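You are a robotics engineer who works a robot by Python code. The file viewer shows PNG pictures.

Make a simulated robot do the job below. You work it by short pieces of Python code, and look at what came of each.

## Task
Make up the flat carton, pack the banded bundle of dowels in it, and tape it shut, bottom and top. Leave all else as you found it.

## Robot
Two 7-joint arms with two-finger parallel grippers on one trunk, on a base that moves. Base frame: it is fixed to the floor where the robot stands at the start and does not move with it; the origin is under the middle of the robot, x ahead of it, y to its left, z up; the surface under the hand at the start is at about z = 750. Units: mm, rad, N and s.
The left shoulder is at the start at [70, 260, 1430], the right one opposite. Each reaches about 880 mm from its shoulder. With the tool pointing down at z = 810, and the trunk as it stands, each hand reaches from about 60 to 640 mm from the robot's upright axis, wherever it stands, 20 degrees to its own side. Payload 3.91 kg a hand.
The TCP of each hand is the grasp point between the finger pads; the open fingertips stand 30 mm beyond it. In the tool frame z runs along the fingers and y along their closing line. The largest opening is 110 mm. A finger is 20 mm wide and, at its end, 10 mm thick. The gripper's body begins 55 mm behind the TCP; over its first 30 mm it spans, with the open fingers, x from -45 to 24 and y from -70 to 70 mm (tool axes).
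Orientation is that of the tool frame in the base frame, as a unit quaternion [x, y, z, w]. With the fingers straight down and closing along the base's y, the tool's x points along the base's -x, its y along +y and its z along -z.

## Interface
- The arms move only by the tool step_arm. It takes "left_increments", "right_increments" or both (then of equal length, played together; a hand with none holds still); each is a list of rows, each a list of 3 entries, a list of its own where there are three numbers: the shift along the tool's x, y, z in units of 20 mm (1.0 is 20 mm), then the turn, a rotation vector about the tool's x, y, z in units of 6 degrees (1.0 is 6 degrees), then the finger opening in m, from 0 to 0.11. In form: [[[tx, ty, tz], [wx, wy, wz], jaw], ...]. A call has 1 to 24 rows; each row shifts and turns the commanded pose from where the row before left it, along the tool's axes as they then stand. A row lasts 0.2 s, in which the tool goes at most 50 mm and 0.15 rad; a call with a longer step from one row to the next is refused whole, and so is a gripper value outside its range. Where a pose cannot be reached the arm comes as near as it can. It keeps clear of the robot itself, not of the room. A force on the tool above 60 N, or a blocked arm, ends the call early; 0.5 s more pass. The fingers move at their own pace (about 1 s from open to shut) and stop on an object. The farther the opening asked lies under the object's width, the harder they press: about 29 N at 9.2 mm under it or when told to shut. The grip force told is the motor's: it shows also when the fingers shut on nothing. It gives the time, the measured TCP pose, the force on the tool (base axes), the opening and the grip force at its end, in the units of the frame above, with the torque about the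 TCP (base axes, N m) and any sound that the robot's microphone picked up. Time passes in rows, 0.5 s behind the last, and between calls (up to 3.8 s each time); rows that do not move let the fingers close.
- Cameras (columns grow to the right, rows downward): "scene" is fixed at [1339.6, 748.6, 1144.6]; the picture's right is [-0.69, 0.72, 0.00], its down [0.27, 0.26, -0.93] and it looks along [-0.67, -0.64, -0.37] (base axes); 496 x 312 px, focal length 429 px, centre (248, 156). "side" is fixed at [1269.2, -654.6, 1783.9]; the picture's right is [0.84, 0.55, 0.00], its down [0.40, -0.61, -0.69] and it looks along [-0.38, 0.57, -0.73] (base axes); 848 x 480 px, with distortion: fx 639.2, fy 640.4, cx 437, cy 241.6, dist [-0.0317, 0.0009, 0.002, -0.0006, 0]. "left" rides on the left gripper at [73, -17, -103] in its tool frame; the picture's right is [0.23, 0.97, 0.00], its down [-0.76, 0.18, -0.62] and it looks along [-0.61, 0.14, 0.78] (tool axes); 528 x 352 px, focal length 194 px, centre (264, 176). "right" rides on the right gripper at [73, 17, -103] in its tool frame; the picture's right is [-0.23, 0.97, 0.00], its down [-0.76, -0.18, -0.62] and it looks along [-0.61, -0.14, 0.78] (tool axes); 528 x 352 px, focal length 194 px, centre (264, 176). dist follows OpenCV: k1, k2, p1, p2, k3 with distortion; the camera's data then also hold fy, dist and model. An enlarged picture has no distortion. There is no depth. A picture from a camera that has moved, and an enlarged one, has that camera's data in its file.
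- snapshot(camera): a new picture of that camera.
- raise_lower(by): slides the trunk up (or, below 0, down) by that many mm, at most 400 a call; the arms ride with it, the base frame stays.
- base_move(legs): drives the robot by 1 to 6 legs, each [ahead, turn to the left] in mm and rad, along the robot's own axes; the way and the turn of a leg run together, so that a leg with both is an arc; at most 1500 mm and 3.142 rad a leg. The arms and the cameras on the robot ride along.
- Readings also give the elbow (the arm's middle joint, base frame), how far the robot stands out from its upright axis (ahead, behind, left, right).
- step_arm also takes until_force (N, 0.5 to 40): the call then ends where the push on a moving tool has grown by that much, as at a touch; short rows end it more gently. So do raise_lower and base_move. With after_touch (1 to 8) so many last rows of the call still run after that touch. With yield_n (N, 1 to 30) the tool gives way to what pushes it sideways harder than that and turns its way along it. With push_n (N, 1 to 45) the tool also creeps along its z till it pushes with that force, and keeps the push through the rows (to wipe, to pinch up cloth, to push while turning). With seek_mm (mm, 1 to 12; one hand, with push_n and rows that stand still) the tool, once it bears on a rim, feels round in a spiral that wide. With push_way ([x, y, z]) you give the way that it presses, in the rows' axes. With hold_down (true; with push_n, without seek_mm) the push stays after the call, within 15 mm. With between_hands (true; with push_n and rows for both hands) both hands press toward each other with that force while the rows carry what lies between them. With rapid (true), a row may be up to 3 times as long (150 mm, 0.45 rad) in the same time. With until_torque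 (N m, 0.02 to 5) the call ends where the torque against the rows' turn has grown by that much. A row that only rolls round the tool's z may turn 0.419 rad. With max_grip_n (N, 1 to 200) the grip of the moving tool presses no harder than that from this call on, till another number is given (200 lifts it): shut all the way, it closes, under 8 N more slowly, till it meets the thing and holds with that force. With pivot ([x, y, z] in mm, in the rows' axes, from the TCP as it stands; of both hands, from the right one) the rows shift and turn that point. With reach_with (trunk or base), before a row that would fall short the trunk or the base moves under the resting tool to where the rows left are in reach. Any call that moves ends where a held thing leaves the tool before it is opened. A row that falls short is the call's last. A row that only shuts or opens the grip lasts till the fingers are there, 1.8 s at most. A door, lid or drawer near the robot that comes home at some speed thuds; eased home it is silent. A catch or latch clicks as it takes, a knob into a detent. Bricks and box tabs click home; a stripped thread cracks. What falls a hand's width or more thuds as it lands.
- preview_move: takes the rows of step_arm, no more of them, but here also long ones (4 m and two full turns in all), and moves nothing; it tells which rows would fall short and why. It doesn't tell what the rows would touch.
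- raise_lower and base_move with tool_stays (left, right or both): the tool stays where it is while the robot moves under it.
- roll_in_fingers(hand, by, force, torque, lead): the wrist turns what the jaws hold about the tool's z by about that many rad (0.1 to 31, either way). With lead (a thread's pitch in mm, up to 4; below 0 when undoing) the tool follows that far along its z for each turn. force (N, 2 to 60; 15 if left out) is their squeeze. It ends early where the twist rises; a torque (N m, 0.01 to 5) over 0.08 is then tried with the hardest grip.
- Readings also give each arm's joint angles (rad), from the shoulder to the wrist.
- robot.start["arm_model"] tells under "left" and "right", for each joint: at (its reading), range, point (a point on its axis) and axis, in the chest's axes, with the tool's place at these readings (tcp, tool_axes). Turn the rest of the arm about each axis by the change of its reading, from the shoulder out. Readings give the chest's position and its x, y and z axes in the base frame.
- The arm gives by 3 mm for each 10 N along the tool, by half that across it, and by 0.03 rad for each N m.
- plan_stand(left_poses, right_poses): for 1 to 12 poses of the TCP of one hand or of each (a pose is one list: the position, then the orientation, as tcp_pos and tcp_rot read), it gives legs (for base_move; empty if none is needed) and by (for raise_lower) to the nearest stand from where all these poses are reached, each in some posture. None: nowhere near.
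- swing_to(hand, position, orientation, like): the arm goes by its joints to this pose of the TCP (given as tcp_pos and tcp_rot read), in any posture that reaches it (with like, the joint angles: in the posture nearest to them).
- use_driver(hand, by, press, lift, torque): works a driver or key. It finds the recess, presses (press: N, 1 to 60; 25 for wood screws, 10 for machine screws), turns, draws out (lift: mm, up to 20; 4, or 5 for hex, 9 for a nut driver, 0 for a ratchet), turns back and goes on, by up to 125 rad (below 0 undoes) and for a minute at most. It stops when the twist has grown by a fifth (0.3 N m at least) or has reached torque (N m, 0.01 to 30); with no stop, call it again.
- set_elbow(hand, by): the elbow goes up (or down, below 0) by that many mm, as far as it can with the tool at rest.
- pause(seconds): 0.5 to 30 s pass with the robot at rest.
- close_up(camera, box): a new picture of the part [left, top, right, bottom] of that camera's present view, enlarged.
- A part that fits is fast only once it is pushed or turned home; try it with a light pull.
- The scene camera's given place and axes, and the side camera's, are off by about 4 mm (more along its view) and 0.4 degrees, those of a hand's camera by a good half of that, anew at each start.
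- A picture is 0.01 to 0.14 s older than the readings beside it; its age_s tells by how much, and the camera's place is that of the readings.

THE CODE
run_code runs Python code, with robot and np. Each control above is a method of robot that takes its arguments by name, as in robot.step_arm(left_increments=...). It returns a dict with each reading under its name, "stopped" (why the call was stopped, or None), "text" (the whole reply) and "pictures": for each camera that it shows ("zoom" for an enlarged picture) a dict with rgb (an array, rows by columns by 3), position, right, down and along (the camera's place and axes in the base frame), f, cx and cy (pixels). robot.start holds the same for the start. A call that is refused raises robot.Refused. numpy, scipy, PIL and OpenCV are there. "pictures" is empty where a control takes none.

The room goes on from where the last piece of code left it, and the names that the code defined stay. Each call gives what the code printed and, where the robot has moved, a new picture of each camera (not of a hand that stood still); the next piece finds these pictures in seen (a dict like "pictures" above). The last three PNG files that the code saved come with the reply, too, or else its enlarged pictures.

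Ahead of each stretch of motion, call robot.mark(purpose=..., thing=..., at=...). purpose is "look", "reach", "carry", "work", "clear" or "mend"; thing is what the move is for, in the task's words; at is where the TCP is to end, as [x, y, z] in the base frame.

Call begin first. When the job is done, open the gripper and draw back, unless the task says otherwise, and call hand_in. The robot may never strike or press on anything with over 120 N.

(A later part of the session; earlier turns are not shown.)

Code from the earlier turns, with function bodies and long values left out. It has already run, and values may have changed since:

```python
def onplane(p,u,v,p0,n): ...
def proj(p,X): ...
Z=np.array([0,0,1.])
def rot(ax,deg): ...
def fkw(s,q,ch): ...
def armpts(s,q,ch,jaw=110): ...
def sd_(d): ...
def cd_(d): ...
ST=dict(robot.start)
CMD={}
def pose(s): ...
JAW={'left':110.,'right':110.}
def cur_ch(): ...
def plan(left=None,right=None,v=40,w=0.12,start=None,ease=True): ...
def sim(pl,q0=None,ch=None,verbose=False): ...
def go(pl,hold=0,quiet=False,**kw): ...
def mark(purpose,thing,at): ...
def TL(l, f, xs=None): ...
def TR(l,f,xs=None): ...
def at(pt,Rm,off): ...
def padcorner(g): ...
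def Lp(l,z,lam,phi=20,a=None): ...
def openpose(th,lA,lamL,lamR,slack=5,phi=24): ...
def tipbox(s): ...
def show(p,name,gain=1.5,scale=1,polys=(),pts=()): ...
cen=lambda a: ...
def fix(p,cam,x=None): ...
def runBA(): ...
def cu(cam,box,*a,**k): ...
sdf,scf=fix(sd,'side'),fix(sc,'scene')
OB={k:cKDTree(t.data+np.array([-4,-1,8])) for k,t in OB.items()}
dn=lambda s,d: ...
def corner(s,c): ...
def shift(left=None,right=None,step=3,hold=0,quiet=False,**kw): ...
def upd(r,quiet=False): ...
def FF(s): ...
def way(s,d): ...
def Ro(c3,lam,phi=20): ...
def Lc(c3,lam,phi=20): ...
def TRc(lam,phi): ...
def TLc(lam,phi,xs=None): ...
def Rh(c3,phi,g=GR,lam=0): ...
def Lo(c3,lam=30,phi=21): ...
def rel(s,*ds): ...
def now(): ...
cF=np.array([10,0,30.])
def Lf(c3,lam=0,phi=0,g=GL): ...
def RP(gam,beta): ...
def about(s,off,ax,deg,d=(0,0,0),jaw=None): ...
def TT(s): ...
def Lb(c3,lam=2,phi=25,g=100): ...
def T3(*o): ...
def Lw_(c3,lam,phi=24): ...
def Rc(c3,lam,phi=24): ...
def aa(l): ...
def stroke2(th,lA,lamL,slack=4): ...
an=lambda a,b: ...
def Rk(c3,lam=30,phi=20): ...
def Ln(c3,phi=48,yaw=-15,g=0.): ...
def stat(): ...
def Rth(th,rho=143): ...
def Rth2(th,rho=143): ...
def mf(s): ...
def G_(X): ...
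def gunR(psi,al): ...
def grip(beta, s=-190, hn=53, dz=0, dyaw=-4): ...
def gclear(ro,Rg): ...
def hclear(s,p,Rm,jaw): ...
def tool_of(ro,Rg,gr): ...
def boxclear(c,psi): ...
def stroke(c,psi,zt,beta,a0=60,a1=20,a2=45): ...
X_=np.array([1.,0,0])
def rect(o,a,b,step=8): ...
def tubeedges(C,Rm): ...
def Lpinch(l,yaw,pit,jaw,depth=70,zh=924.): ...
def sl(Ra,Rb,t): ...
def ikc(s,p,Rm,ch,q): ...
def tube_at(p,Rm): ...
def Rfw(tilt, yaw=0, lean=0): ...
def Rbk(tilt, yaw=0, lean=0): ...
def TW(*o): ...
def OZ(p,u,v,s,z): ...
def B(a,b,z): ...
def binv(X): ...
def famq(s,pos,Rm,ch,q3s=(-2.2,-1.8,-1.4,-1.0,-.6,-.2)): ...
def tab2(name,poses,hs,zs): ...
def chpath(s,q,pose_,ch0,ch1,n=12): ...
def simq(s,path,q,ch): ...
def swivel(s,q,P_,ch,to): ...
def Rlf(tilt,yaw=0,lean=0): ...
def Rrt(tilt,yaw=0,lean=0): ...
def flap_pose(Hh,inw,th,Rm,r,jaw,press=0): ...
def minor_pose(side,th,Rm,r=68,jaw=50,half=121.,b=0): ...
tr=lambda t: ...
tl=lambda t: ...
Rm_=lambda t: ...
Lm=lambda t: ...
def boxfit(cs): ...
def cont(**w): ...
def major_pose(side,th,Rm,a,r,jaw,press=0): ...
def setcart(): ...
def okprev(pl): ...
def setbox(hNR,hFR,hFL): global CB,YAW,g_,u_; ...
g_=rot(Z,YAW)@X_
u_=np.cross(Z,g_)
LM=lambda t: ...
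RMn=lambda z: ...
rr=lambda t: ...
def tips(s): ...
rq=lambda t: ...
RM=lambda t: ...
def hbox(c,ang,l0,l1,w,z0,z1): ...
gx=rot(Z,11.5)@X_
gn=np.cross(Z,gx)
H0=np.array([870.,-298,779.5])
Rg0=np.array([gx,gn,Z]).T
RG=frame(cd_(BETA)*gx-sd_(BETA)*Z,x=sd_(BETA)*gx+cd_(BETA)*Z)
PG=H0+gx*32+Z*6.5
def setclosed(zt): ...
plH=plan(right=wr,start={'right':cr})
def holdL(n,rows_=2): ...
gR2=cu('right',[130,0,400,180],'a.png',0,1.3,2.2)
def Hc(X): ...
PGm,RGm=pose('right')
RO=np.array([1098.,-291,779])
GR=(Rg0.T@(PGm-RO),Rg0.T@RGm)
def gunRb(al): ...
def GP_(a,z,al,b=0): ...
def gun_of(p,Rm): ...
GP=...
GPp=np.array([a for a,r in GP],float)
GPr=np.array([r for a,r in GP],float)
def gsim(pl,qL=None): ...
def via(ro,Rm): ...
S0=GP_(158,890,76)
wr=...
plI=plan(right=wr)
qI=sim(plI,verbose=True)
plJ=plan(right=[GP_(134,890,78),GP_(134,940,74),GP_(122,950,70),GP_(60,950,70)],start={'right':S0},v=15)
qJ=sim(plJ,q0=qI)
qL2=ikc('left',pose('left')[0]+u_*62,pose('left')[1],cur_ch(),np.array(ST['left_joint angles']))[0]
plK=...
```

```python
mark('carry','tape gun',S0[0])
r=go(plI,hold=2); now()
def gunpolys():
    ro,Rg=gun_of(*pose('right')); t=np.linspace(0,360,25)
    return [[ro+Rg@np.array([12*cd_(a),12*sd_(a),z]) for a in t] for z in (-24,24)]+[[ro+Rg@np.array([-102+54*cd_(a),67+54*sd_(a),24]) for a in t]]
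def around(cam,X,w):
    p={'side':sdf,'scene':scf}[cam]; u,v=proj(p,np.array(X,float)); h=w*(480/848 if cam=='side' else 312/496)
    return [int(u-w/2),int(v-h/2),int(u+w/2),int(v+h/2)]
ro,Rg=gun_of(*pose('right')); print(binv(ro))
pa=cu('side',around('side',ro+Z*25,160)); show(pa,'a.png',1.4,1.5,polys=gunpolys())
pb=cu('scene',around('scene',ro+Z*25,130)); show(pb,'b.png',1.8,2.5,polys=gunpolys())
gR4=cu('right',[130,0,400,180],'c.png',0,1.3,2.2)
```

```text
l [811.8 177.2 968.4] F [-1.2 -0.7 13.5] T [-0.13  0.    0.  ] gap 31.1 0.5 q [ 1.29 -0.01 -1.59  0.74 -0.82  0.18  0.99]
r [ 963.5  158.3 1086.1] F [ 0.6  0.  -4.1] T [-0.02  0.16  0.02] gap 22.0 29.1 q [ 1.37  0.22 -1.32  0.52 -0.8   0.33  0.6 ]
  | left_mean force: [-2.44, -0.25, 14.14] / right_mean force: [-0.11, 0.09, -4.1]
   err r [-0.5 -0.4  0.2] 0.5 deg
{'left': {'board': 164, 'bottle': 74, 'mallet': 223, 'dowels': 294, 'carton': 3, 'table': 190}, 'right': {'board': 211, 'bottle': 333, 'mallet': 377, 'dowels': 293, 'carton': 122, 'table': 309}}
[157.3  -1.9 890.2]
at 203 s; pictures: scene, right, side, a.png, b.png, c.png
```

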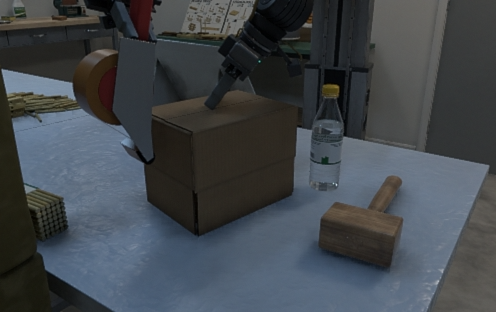

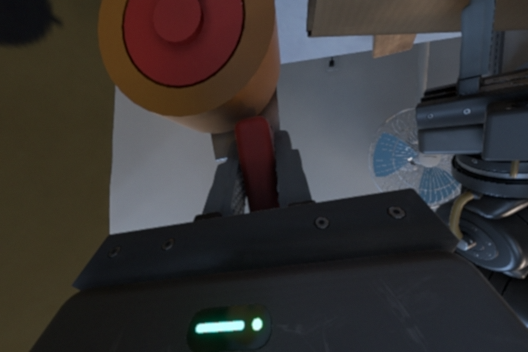

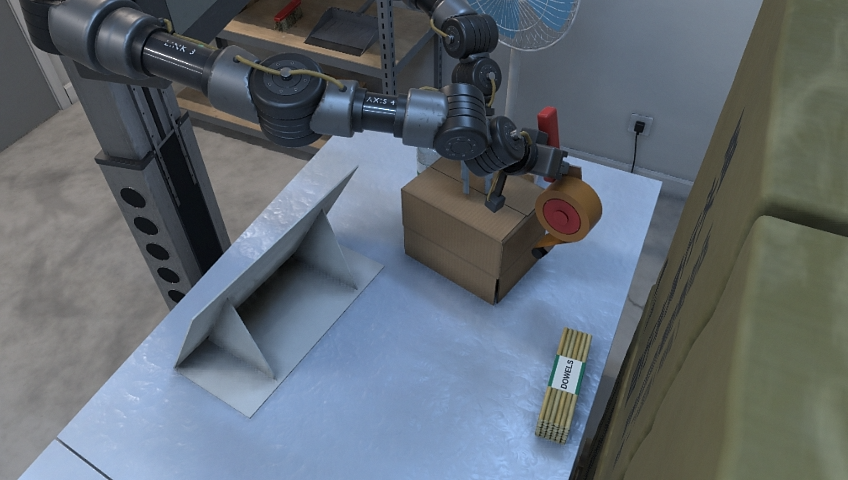

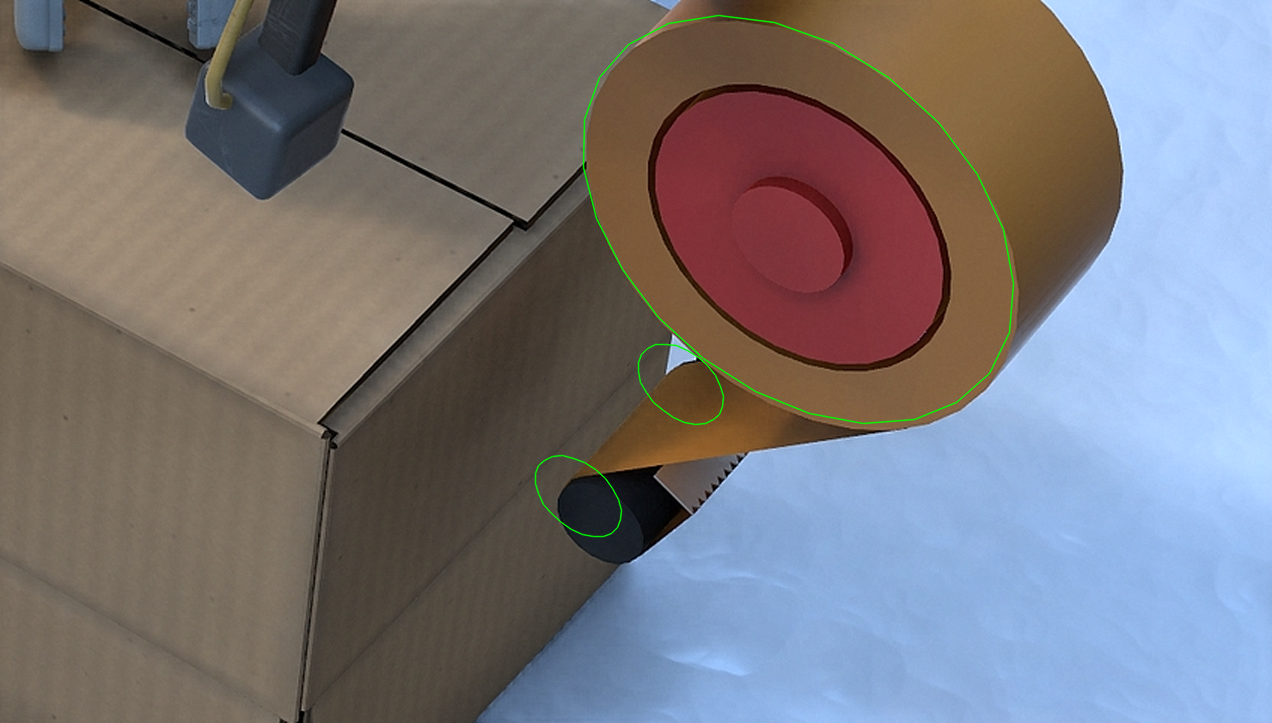

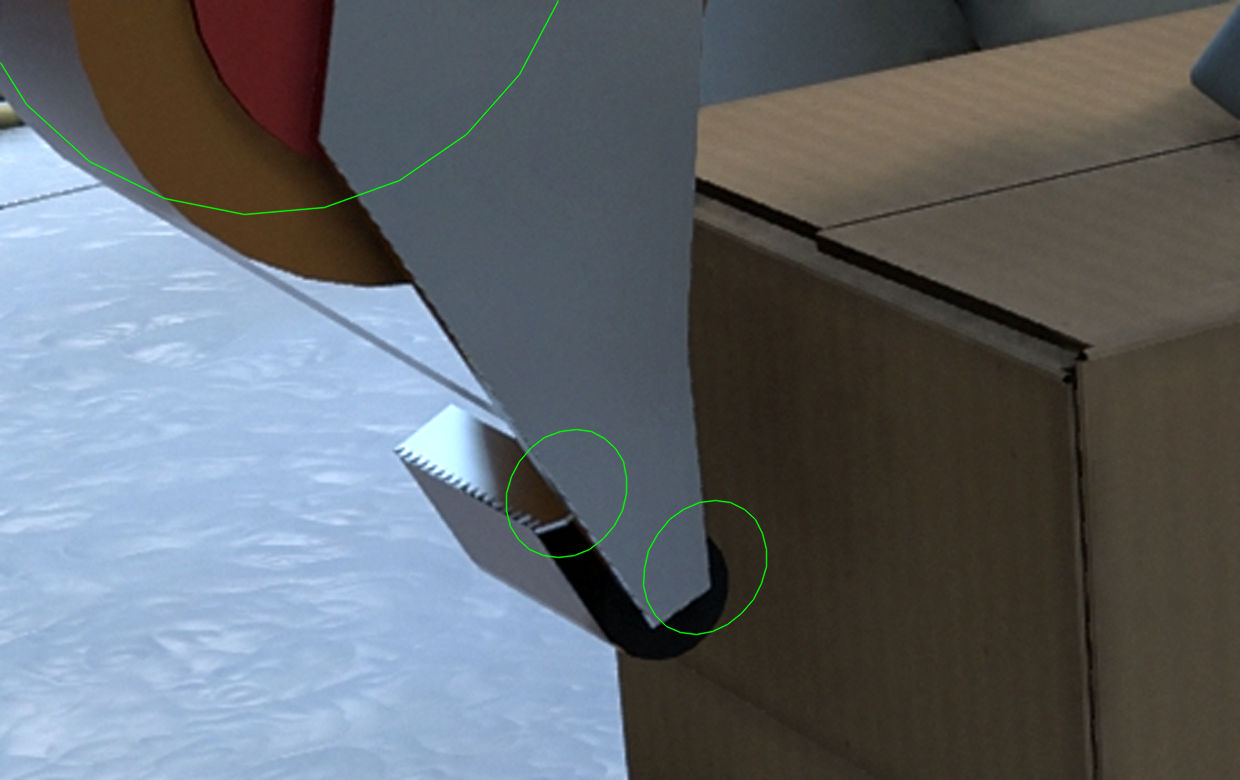

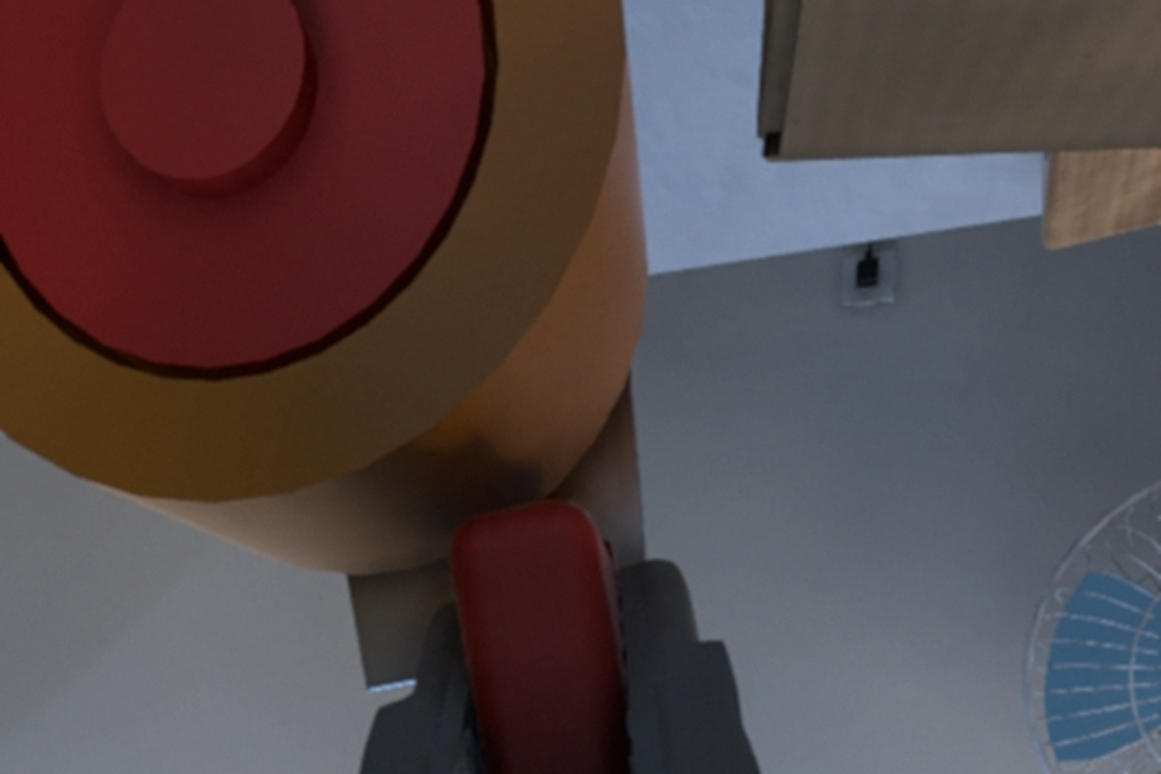

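```python
def Gc(X): return (Rg.T@(np.array(X)-ro)).round(1)
def GPl(p,u,v,s,z): return Gc(onplane(p,u/s,v/s,ro+Rg[:,2]*z,Rg[:,2]))
X,e=TW((pa,693,514,1.5),(pb,395,452,2.5)); print('blade tip',Gc(X),e)
X,e=TW((pa,655,476,1.5),(pb,451,405,2.5)); print('blade root',Gc(X),e)
print('roller',GPl(pa,600,519,1.5,24),GPl(pb,665,593,2.5,-24),'blade other end',GPl(pb,540,531,2.5,-24))
print('plate',[GPl(pb,u,v,2.5,-28).tolist() for u,v in ((654,628),(711,586),(689,350),(703,10),(319,143))])
print('seam far',binv(TW((pa,519,224,1.5),(pb,818,232,2.5))[0]),'FR',binv(OZ(pa,335,446,1.5,935)),'FL',binv(OZ(pb,1068,379,2.5,935)))
pc=cu('side',[380,130,580,280],'a.png',0,1.3,1.5)
```

```text
blade tip [-7.1 33.6 25.3] [0.2, 0.2]
blade root [-15.7  24.1  25.4] [0.1, 0.1]
roller [ 5.1  5.8 24. ] [  4.6   7.2 -24. ] blade other end [ -6.6  32.5 -24. ]
plate [[9.5, 10.9, -28.0], [2.2, 1.0, -28.0], [-39.0, 11.8, -28.0], [-95.9, 18.1, -28.0], [-69.8, 81.6, -28.0]]
seam far [118.1   1.4 937.6] FR [122.5 -84.9 935. ] FL [128.   91.9 935. ]
at 203 s; pictures: a.png
```

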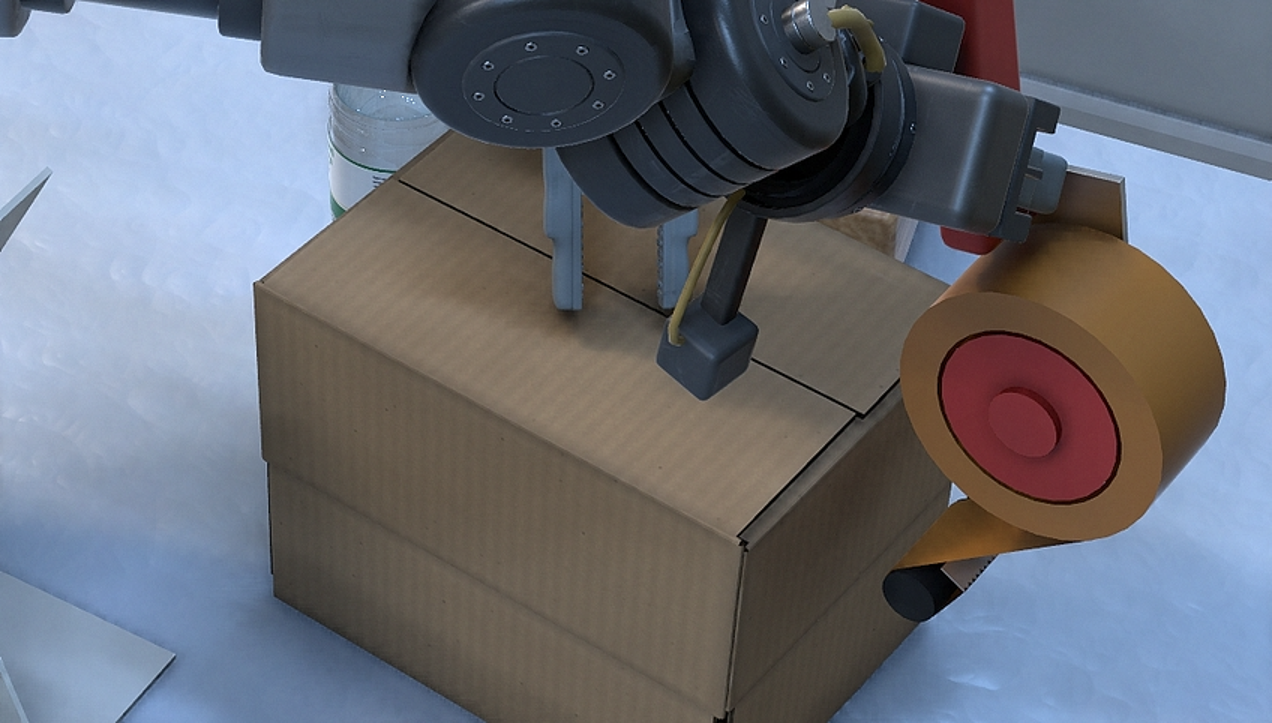

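```python
GR=(GR[0]-np.array([4.5,6.8,.7]),GR[1])
GP=[((x,33,0),17) for x in np.arange(-175,-286,-12.)]+[((-106.5+40*cd_(t),60+40*sd_(t),z),16) for t in range(0,360,30) for z in (-12,12)]+[((0,0,z),12) for z in (-14,0,14)]
GPp=np.array([a for a,r in GP],float); GPr=np.array([r for a,r in GP],float)
def gunpolys():
    ro,Rg=gun_of(*pose('right')); t=np.linspace(0,360,25)
    return [[ro+Rg@np.array([12*cd_(a),12*sd_(a),z]) for a in t] for z in (-24,24)]
sN=OZ(pc,399,180,1.5,937.6); sF=B(118.1,1.4,937.6); print(binv(sN))
d=sF-sN; YAW=np.degrees(np.arctan2(d[1],d[0])); g_=rot(Z,YAW)@X_; u_=np.cross(Z,g_); CB=(sN+sF)/2; CB[2]=0; print(CB,YAW); setclosed(938)
def gst():
    ro,Rg=gun_of(*pose('right')); F=np.array(FF('right'))+np.array([0,0,4.1])
    print('   roller',binv(ro),'alpha %.1f'%np.degrees(np.arctan2(-Rg[2,0],Rg[:,0]@g_)),'axis tilt %.1f yaw %.1f'%(np.degrees(Rg[2,2]),np.degrees(Rg[:,2]@g_)),'F',np.array([F@g_,F@u_,F[2]]).round(1),'| L',FF('left'),binv(pose('left')[0]))
def gpics(w=160):
    global pa,pb
    ro,Rg=gun_of(*pose('right'))
    pa=cu('side',around('side',ro+Z*10,w),'a.png',0,1.4,1.5); pb=cu('scene',around('scene',ro+Z*10,int(w*.85)),'b.png',0,1.9,2.5)
gst()
S1=GP_(126,889,78,1)
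mark('work','tape',S1[0])
r=go(plan(right=[GP_(140,889,78,1),S1],v=7),hold=3); gst(); gpics()
```

```text
[-115.8    3.8  937.6]
[815.53  176.818   0.   ] -4.9938013964438674
   roller [163.9  -3.5 887.5] alpha 76.1 axis tilt 0.4 yaw 0.8 F [ 0.6 -0.1  0. ] | L [-1.4 -0.2 13.5] [ -3.7   0.1 968.4]
l [811.8 177.1 968.3] F [-3.5 -0.6 14.7] T [-0.16 -0.01 -0.03] gap 31.1 0.2 q [ 1.29 -0.01 -1.59  0.74 -0.82  0.18  0.99]
r [ 935.1  163.  1086.8] F [ 4.5 -1.  -3.3] T [-0.06 -0.71 -0.07] gap 22.0 29.2 q [ 1.29  0.32 -1.2   0.84 -0.8   0.12  0.69]
  | left_mean force: [-3.36, -0.39, 14.85] / right_mean force: [4.37, -0.24, -3.94] / heard: rip
   err r [ 2.4 -1.2 -1.2] 1.6 deg
   roller [133.9   1.3 888.1] alpha 76.4 axis tilt -0.4 yaw -0.2 F [ 4.1 -2.2  0.8] | L [-3.5  0.6 14.7] [ -3.7  -0.  968.3]
at 205 s; pictures: scene, right, side, a.png, b.png
```

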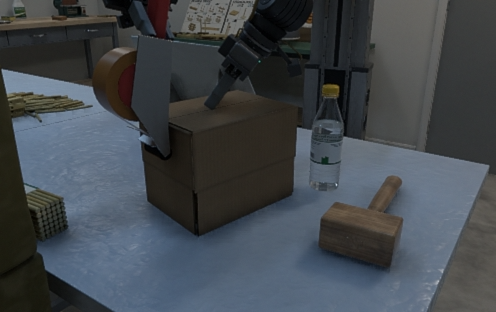

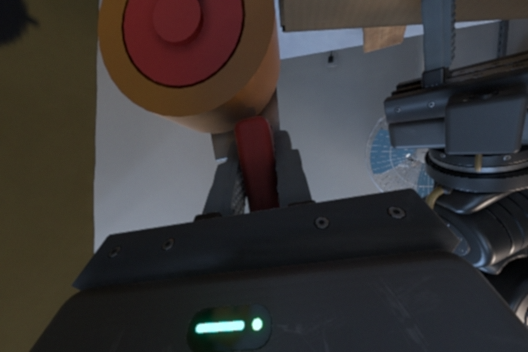

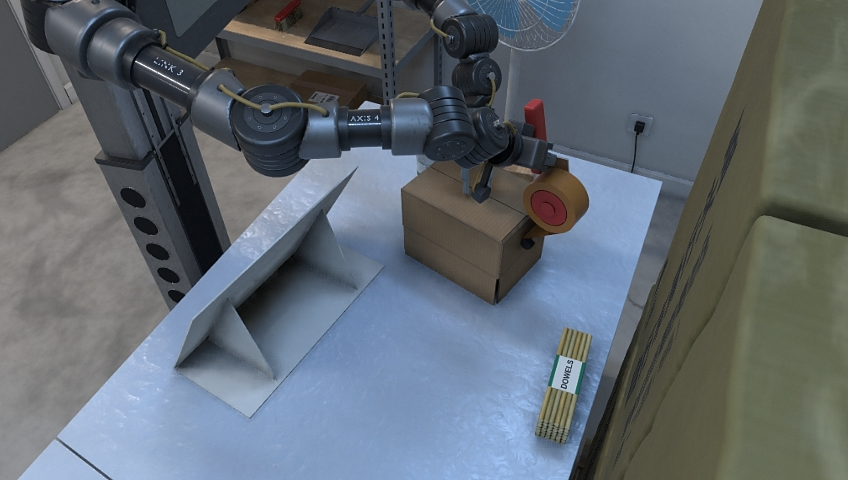

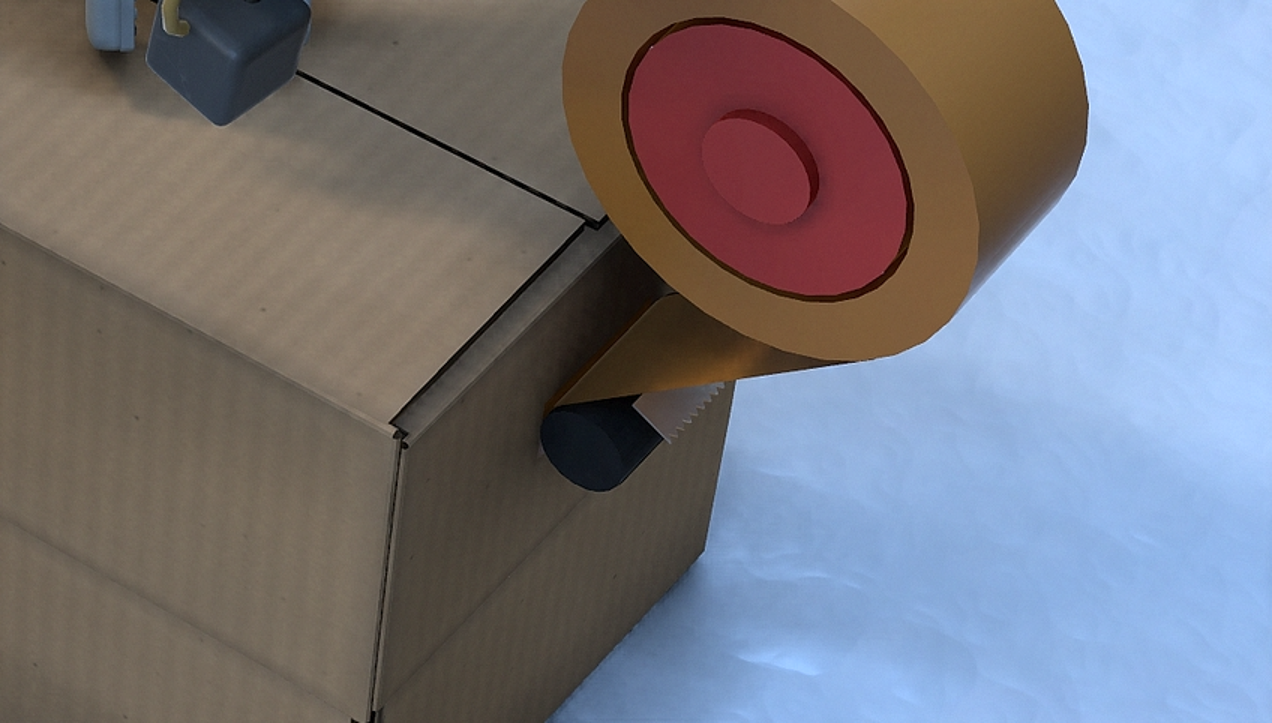

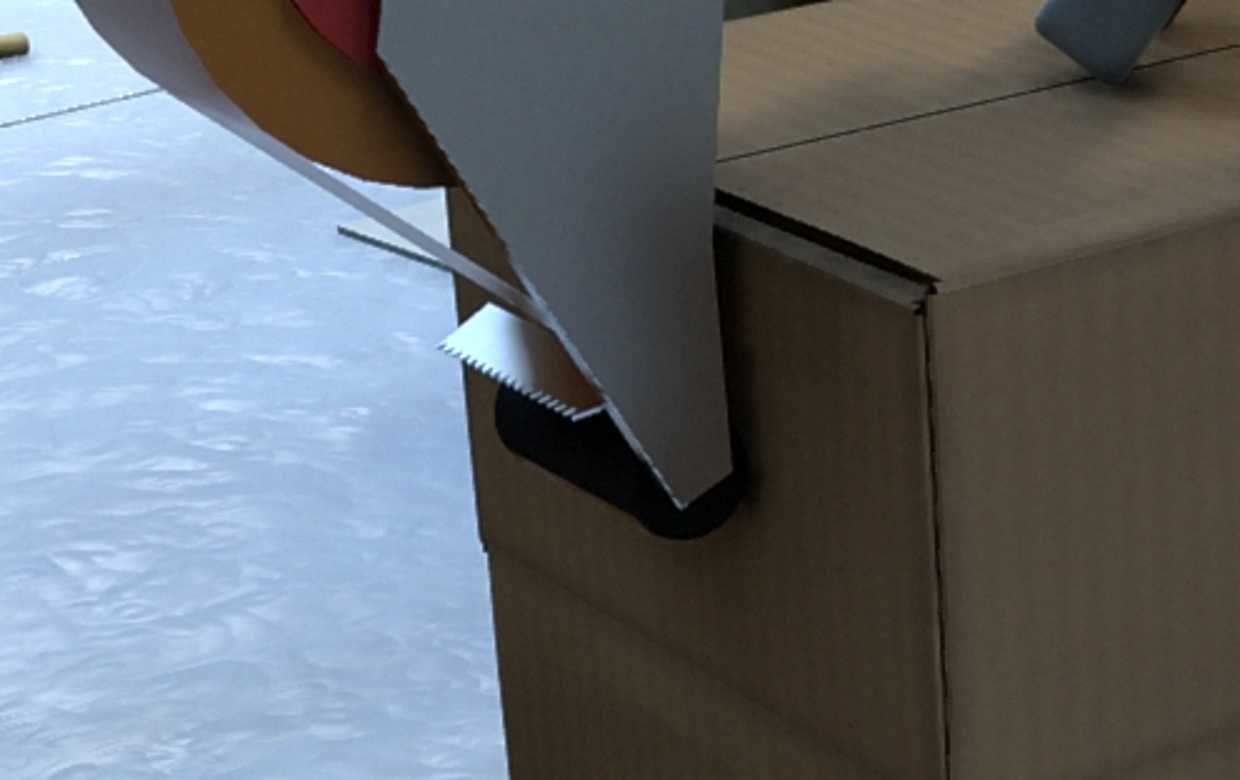

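```python
r=go(plan(right=[GP_(125,924,78,1)],v=7,start={'right':CMD['right']}),hold=0); gst(); gpics()
```

```text
l [811.8 177.1 968.3] F [-3.6  0.3 15.3] T [-0.11  0.   -0.02] gap 31.1 0.0 q [ 1.29 -0.01 -1.59  0.74 -0.82  0.18  0.99]
r [ 934.2  160.9 1122.1] F [ 4.9 -0.1 -3.7] T [-0.07 -0.83 -0.07] gap 22.0 28.5 q [ 1.33  0.35 -1.17  0.9  -0.85  0.09  0.73]
  | heard: rip
   err r [ 2.5 -3.4 -0.9] 1.8 deg
   roller [134.   -1.1 923.5] alpha 76.2 axis tilt -0.3 yaw -0.3 F [ 4.7 -1.4  0.4] | L [-3.3  1.5 15.3] [ -3.7  -0.  968.3]
at 207 s; pictures: scene, right, side, a.png, b.png
```

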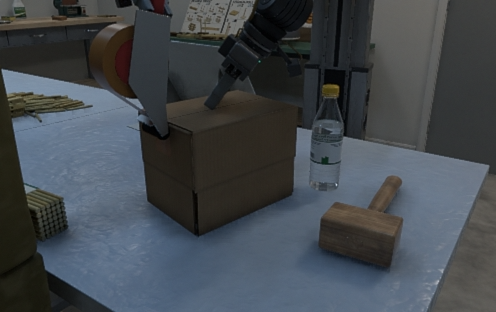

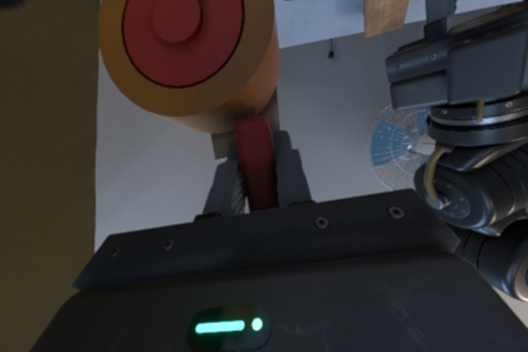

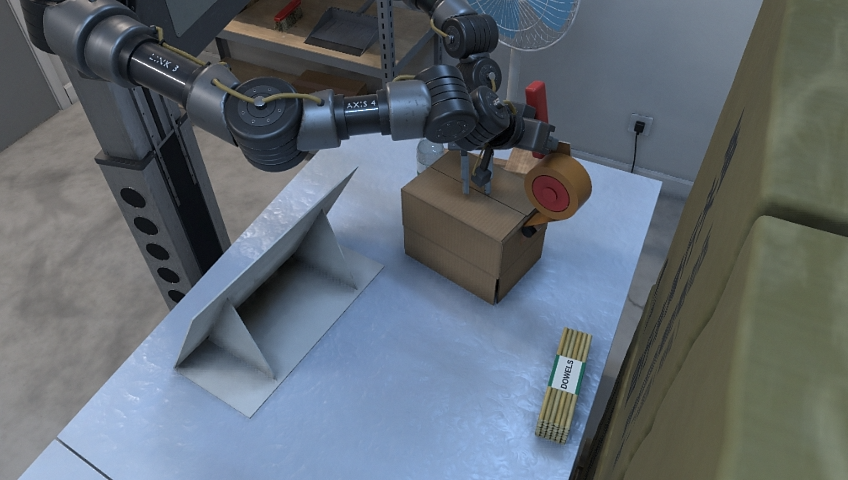

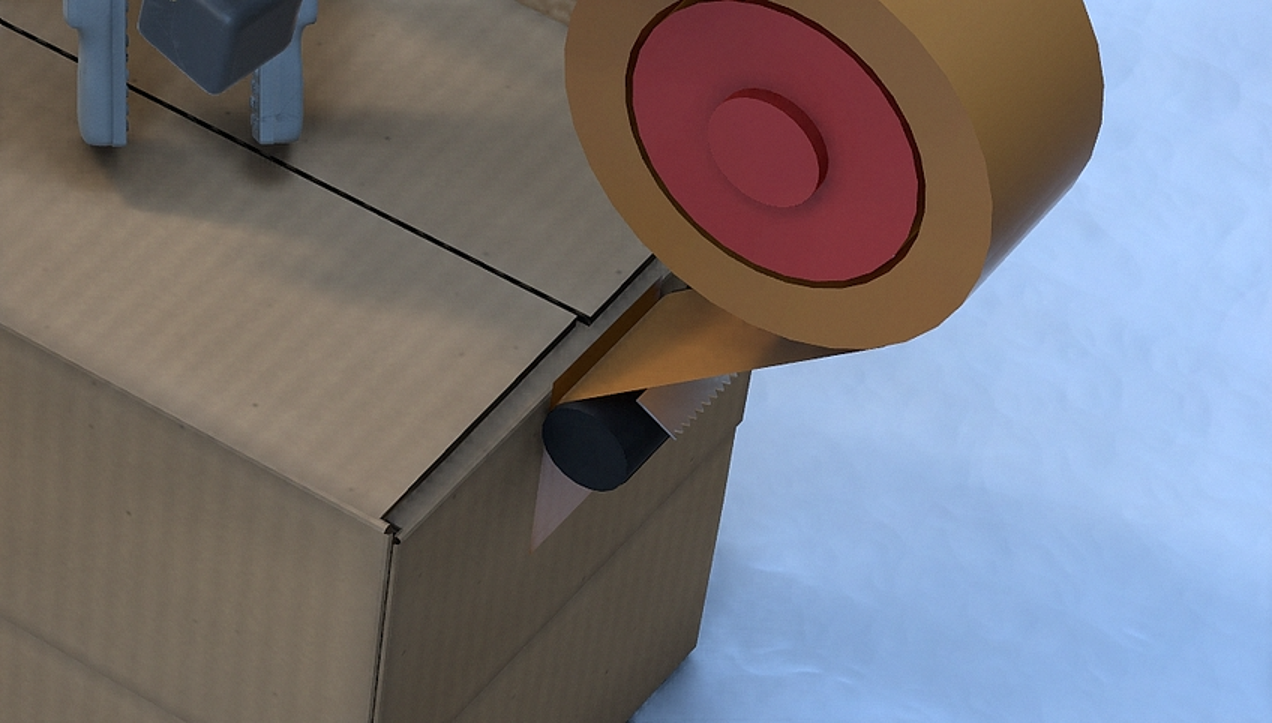

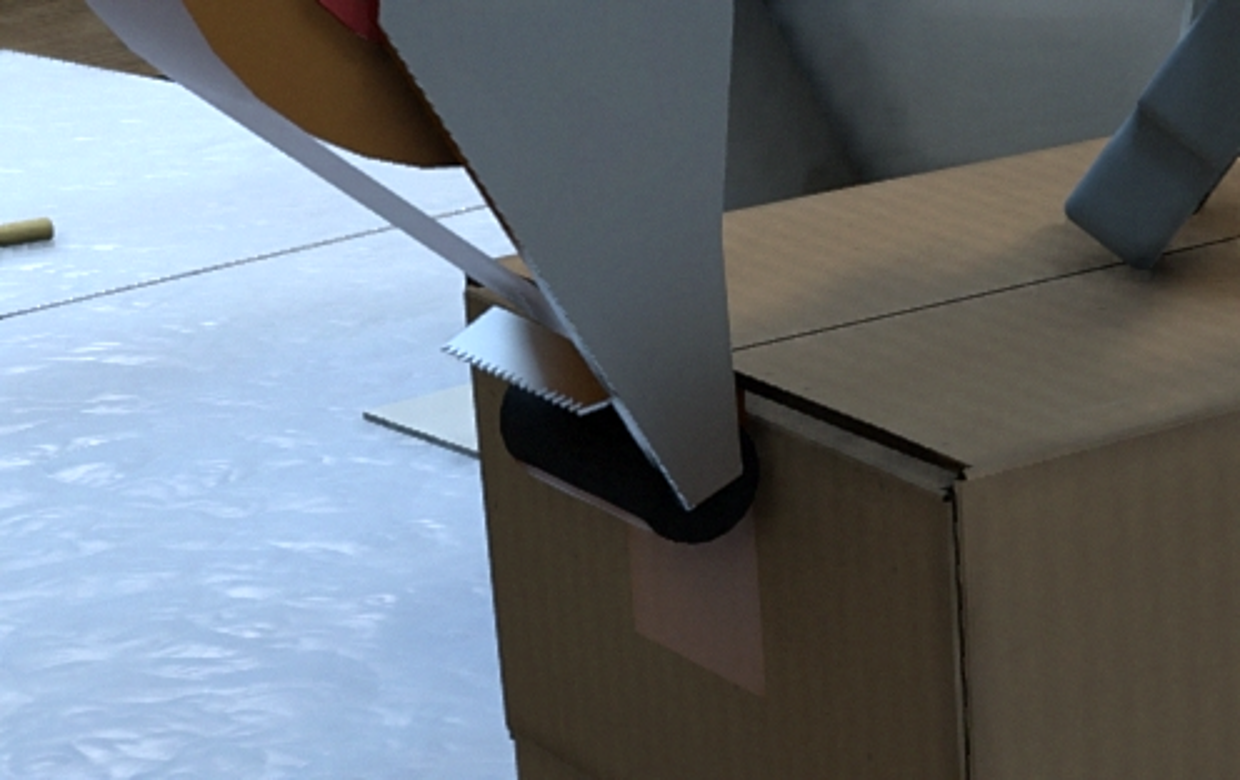

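```python
r=go(plan(right=[GP_(125.5,935,78,2),GP_(124.5,942.5,78,2),GP_(119,946.5,78,2),GP_(108,947,77,2)],v=5,start={'right':CMD['right']})); gst()
def gnow(al=None):
    ro,Rg=gun_of(*pose('right')); return binv(ro)
z0=947
r=go(plan(right=[GP_(60,z0,76,2)],v=10,start={'right':CMD['right']}),push_n=7,push_way=way('right',-Z)); gst(); gpics(200)
```

```text
l [811.8 177.1 968.3] F [ 0.6 -1.5 11.7] T [-0.11  0.   -0.02] gap 31.1 0.1 q [ 1.29 -0.01 -1.59  0.74 -0.82  0.18  1.  ]
r [ 911.6  167.4 1148.9] F [1.2 0.2 2.1] T [-0.09 -0.13 -0.02] gap 22.0 28.6 q [ 1.36  0.39 -1.18  1.06 -0.87  0.04  0.85]
  | heard: rip
   err r [0.2 0.4 3.1] 0.5 deg
   roller [108.1   4.  950.1] alpha 77.0 axis tilt -0.5 yaw 0.1 F [ 1.2 -0.1  6.2] | L [ 0.  -1.6 11.7] [ -3.7  -0.  968.3]
l [811.7 177.1 968.3] F [ 0.  -0.2 11.9] T [-0.15 -0.02 -0.03] gap 31.1 0.1 q [ 1.29 -0.01 -1.59  0.74 -0.82  0.18  1.  ]
r [ 860.5  170.8 1147.5] F [0.6 0.9 4.4] T [-0.06 -0.16  0.  ] gap 22.0 29.2 q [ 1.28  0.45 -1.13  1.35 -0.87 -0.13  0.98]
  | heard: rip
   err r [ 0.4 -0.7  1.9] 0.7 deg
   roller [ 60.8   3.8 949. ] alpha 75.9 axis tilt -0.7 yaw -0.0 F [0.8 0.7 8.5] | L [-0.1 -0.2 11.9] [ -3.8  -0.1 968.3]
at 211 s; pictures: scene, right, side, a.png, b.png
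```

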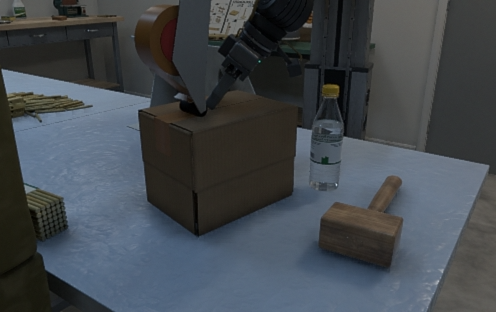

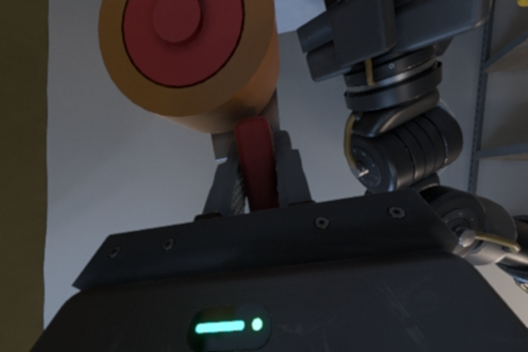

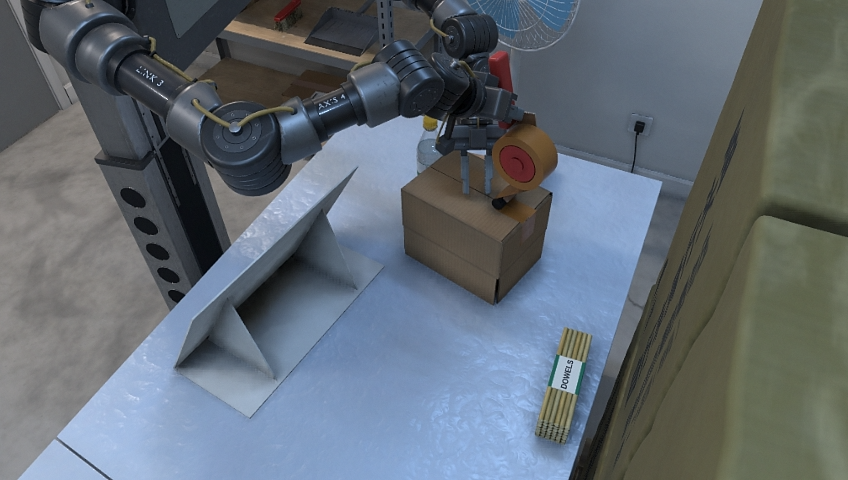

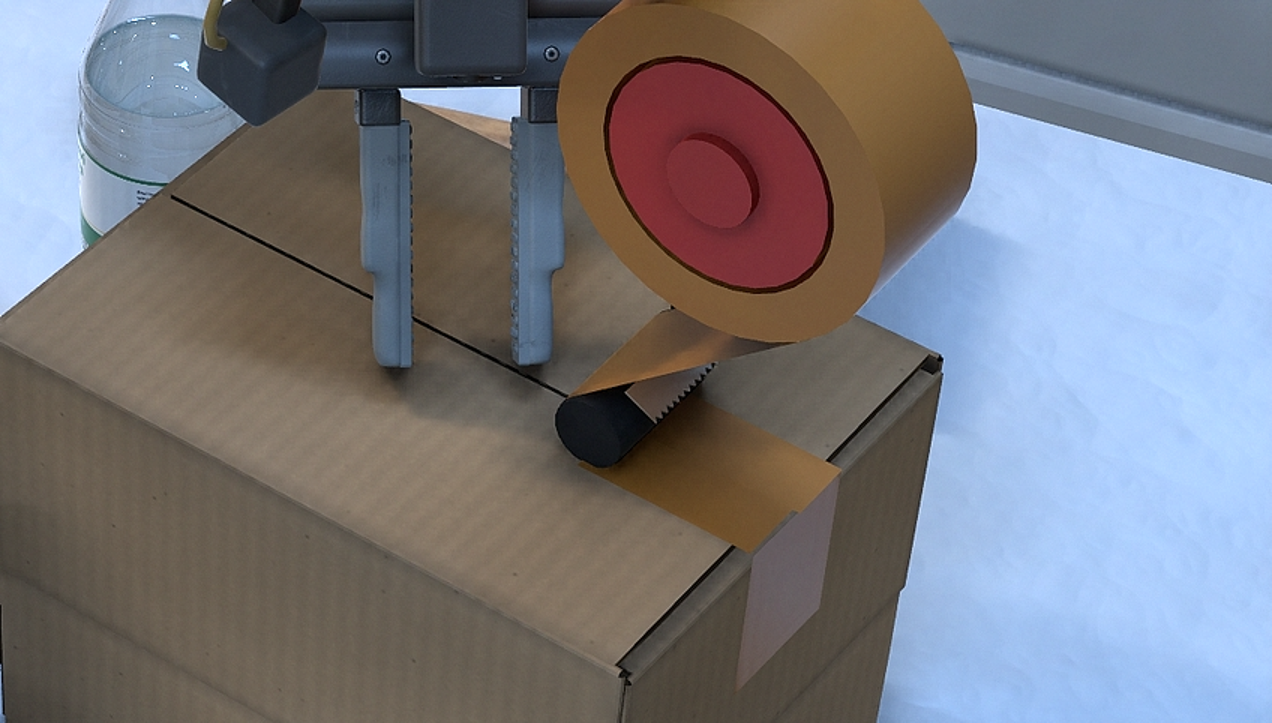

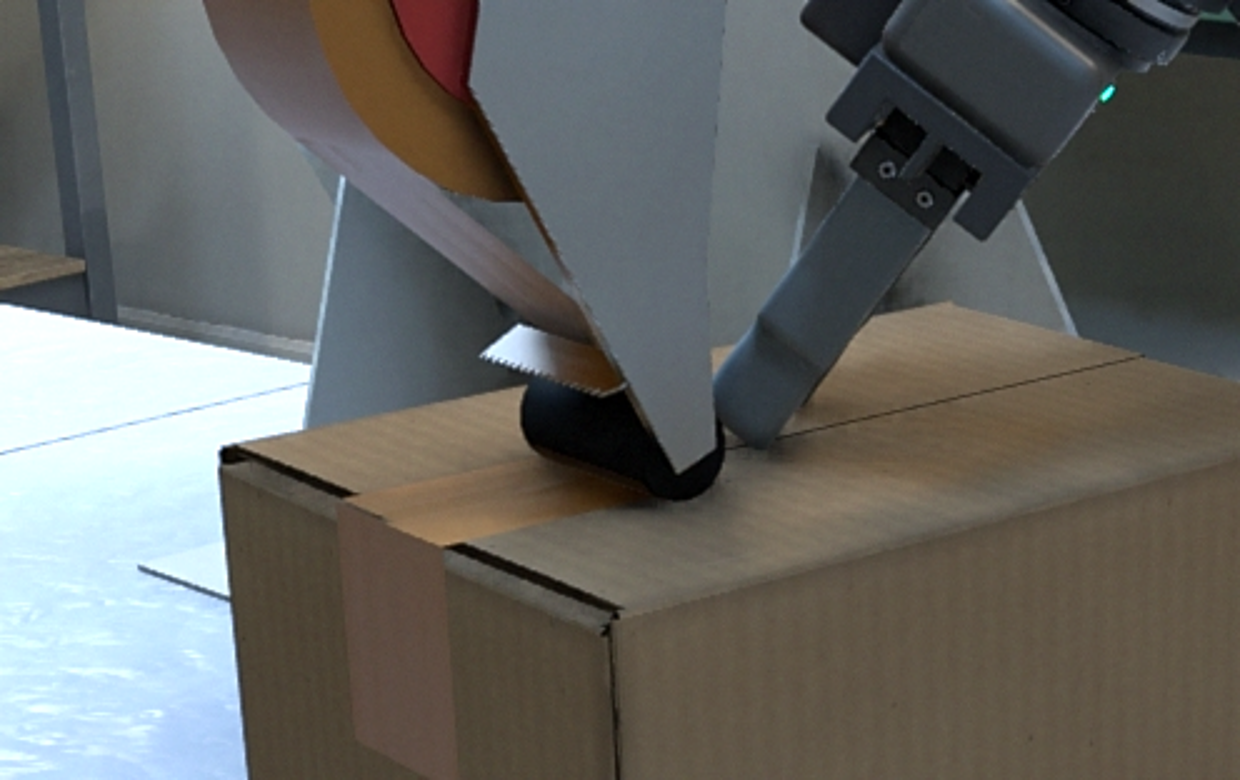

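```python
RH2=Rbk(36,YAW-72)
def tip_pose(a,b,z,Rm,jaw): return (at(B(a,b,z),Rm,cF),Rm,jaw)
pL,RL=pose('left'); cl=(pL-Z*6.3,RL,32)
L2=tip_pose(-28,62,938,RH2,56)
wl=[(pL+Z*8,RL,32),((pL+L2[0])/2+Z*12,sl(RL,RH2,.5),44),(L2[0]+Z*7,RH2,56),(L2[0]-Z*3,RH2,56)]
plL=plan(left=wl,v=15,start={'left':cl}); qL2=sim(plL)['left']
qR=np.array(ST['right_joint angles']); print(ST['right_elbow'])
WK=[GP_(-30,949.5,62,2),GP_(-117,949.5,28,2),GP_(-134,934,24,2),GP_(-134,885,24,2),GP_(-134,885,58,2)]
for q3 in (-1.4,-1.6,-1.8,-2.0):
    q=swivel('right',qR,pose('right'),cur_ch(),q3-.01)[-1][0]; print('elbow',fkw('right',q,cur_ch())[2][3][0].round(),q.round(2))
    plK=plan(right=WK,v=20); JAW['left']=56; sim(plK,q0={'right':q,'left':qL2},verbose=(q3==-1.6)); gsim(plK,qL2); JAW['left']=32
```

```text
sim left 8 rows err 0 margin 0.30 {'board': 164, 'bottle': 75, 'mallet': 182, 'dowels': 296, 'carton': 0, 'table': 186} end [ 1.37 -0.1  -2.08  0.35 -0.76  0.91  0.72]
   arm-arm 70
[694.2, -236.9, 1258.8]
elbow [ 695. -244. 1285.] [ 1.38  0.48 -1.33  1.37 -0.75 -0.06  1.07]
sim right 28 rows err 75 margin 0.01 {'board': 58, 'bottle': 54, 'mallet': 221, 'dowels': 401, 'carton': 126, 'table': 196} end [ 1.26  0.38 -1.74  2.15 -0.36 -1.07  1.09]
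   arm-arm 85
   gun {'board': 123, 'bottle': 46, 'mallet': 200, 'dowels': 260, 'carton': -3, 'table': 90, 'L': 10}
elbow [ 699. -247. 1313.] [ 1.48  0.5  -1.53  1.39 -0.61 -0.    1.17]
    [ 849.  172. 1147.] [ 1.47  0.51 -1.53  1.45 -0.61 -0.05  1.18] 0 {'board': 205, 'bottle': 276, 'mallet': 389, 'dowels': 401, 'carton': 184, 'table': 372}
    [ 829.  174. 1147.] [ 1.47  0.52 -1.53  1.55 -0.6  -0.14  1.2 ] 0 {'board': 189, 'bottle': 260, 'mallet': 384, 'dowels': 413, 'carton': 184, 'table': 372}
    [ 809.  176. 1146.] [ 1.46  0.53 -1.54  1.64 -0.59 -0.23  1.21] 0 {'board': 172, 'bottle': 246, 'mallet': 379, 'dowels': 424, 'carton': 183, 'table': 371}
    [ 789.  177. 1145.] [ 1.45  0.54 -1.55  1.72 -0.59 -0.32  1.22] 0 {'board': 157, 'bottle': 231, 'mallet': 375, 'dowels': 436, 'carton': 181, 'table': 369}
    [ 769.  179. 1143.] [ 1.45  0.54 -1.56  1.8  -0.59 -0.41  1.23] 0 {'board': 142, 'bottle': 218, 'mallet': 371, 'dowels': 448, 'carton': 180, 'table': 368}
    [ 750.  181. 1141.] [ 1.44  0.53 -1.57  1.87 -0.59 -0.5   1.24] 0 {'board': 129, 'bottle': 205, 'mallet': 369, 'dowels': 461, 'carton': 178, 'table': 366}
    [ 730.  183. 1139.] [ 1.44  0.52 -1.58  1.93 -0.59 -0.59  1.25] 0 {'board': 117, 'bottle': 193, 'mallet': 367, 'dowels': 473, 'carton': 176, 'table': 364}
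    [ 711.  185. 1137.] [ 1.43  0.5  -1.6   1.99 -0.59 -0.69  1.25] 0 {'board': 106, 'bottle': 182, 'mallet': 366, 'dowels': 486, 'carton': 174, 'table': 362}
    [ 691.  186. 1133.] [ 1.42  0.48 -1.61  2.05 -0.58 -0.81  1.22] 0 {'board': 96, 'bottle': 172, 'mallet': 365, 'dowels': 498, 'carton': 171, 'table': 359}
    [ 671.  188. 1129.] [ 1.4   0.45 -1.64  2.11 -0.56 -0.93  1.19] 0 {'board': 88, 'bottle': 162, 'mallet': 365, 'dowels': 511, 'carton': 167, 'table': 353}
    [ 652.  190. 1123.] [ 1.37  0.42 -1.66  2.15 -0.52 -1.05  1.13] 0 {'board': 82, 'bottle': 152, 'mallet': 364, 'dowels': 523, 'carton': 165, 'table': 346}
    [ 632.  192. 1116.] [ 1.33  0.39 -1.69  2.19 -0.42 -1.17  1.  ] 0 {'board': 79, 'bottle': 143, 'mallet': 357, 'dowels': 536, 'carton': 164, 'table': 338}
    [ 613.  193. 1109.] [ 1.35  0.35 -1.9   2.21  0.05 -1.28  0.65] 0 {'board': 79, 'bottle': 136, 'mallet': 347, 'dowels': 548, 'carton': 164, 'table': 329}
    [ 594.  195. 1100.] [ 1.72  0.01 -2.22  2.22 -0.57 -1.4   1.75] 0 {'board': 83, 'bottle': 130, 'mallet': 338, 'dowels': 559, 'carton': 166, 'table': 320}
    [ 576.  196. 1092.] [ 1.55  0.06 -2.08  2.22 -0.64 -1.52  1.55] 0 {'board': 89, 'bottle': 125, 'mallet': 330, 'dowels': 570, 'carton': 168, 'table': 309}
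    [ 559.  198. 1082.] [ 1.47  0.03 -2.07  2.22 -0.64 -1.62  1.47] 0 {'board': 97, 'bottle': 122, 'mallet': 322, 'dowels': 581, 'carton': 172, 'table': 296}
    [ 543.  199. 1072.] [ 1.42 -0.01 -2.09  2.2  -0.65 -1.72  1.43] 0 {'board': 105, 'bottle': 121, 'mallet': 314, 'dowels': 576, 'carton': 177, 'table': 282}
    [ 526.  201. 1059.] [ 1.37 -0.06 -2.12  2.18 -0.65 -1.8   1.41] 0 {'board': 113, 'bottle': 121, 'mallet': 305, 'dowels': 568, 'carton': 182, 'table': 267}
    [ 517.  202. 1043.] [ 1.34 -0.11 -2.17  2.14 -0.67 -1.85  1.45] 0 {'board': 112, 'bottle': 117, 'mallet': 292, 'dowels': 566, 'carton': 181, 'table': 249}
    [ 517.  202. 1019.] [ 1.3  -0.14 -2.22  2.07 -0.76 -1.85  1.57] 0 {'board': 101, 'bottle': 106, 'mallet': 273, 'dowels': 563, 'carton': 170, 'table': 224}
    [517. 202. 998.] [ 1.24 -0.15 -2.22  2.01 -0.91 -1.86  1.7 ] 0 {'board': 91, 'bottle': 100, 'mallet': 257, 'dowels': 557, 'carton': 162, 'table': 203}
    [518. 201. 996.] [ 1.26 -0.15 -2.22  2.02 -0.91 -1.81  1.76] 0 {'board': 90, 'bottle': 99, 'mallet': 255, 'dowels': 559, 'carton': 160, 'table': 205}
    [525. 201. 998.] [ 1.32 -0.14 -2.22  2.04 -0.92 -1.71  1.87] 0 {'board': 86, 'bottle': 95, 'mallet': 255, 'dowels': 566, 'carton': 154, 'table': 214}
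    [ 538.  200. 1004.] [ 1.39 -0.15 -2.22  2.07 -1.03 -1.61  2.1 ] 0 {'board': 80, 'bottle': 88, 'mallet': 258, 'dowels': 570, 'carton': 144, 'table': 223}
    [ 555.  198. 1015.] [ 1.61 -0.3  -2.41  2.09 -0.99 -1.46  2.47] 0 {'board': 71, 'bottle': 83, 'mallet': 265, 'dowels': 558, 'carton': 133, 'table': 237}
    [ 577.  196. 1034.] [ 1.83 -0.39 -2.56  2.14 -0.63 -1.33  2.48] 14 {'board': 75, 'bottle': 87, 'mallet': 282, 'dowels': 552, 'carton': 133, 'table': 261}
    [ 596.  195. 1056.] [ 1.54  0.22 -2.22  2.15  0.07 -1.13  1.14] 0 {'board': 58, 'bottle': 93, 'mallet': 299, 'dowels': 537, 'carton': 128, 'table': 281}
    [ 606.  194. 1069.] [ 1.58  0.25 -2.17  2.15 -0.08 -1.06  1.3 ] 0 {'board': 58, 'bottle': 101, 'mallet': 311, 'dowels': 534, 'carton': 133, 'table': 295}
sim right 28 rows err 14 margin 0.01 {'board': 58, 'bottle': 83, 'mallet': 255, 'dowels': 401, 'carton': 128, 'table': 203} end [ 1.58  0.25 -2.17  2.15 -0.08 -1.06  1.3 ]
   arm-arm 85
   gun {'board': 123, 'bottle': 46, 'mallet': 200, 'dowels': 260, 'carton': -3, 'table': 90, 'L': 10}
elbow [ 700. -245. 1341.] [ 1.57  0.49 -1.73  1.41 -0.48  0.04  1.28]
sim right 28 rows err 14 margin 0.01 {'board': 58, 'bottle': 83, 'mallet': 255, 'dowels': 401, 'carton': 128, 'table': 203} end [ 1.58  0.25 -2.17  2.15 -0.08 -1.06  1.3 ]
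   arm-arm 85
   gun {'board': 123, 'bottle': 46, 'mallet': 200, 'dowels': 260, 'carton': -3, 'table': 90, 'L': 10}
elbow [ 699. -239. 1368.] [ 1.67  0.47 -1.93  1.42 -0.33  0.08  1.38]
sim right 28 rows err 14 margin 0.01 {'board': 58, 'bottle': 83, 'mallet': 255, 'dowels': 401, 'carton': 128, 'table': 203} end [ 1.58  0.25 -2.17  2.15 -0.08 -1.06  1.3 ]
   arm-arm 85
   gun {'board': 123, 'bottle': 46, 'mallet': 200, 'dowels': 260, 'carton': -3, 'table': 90, 'L': 10}
at 211 s; pictures: none, as the robot has not moved
```

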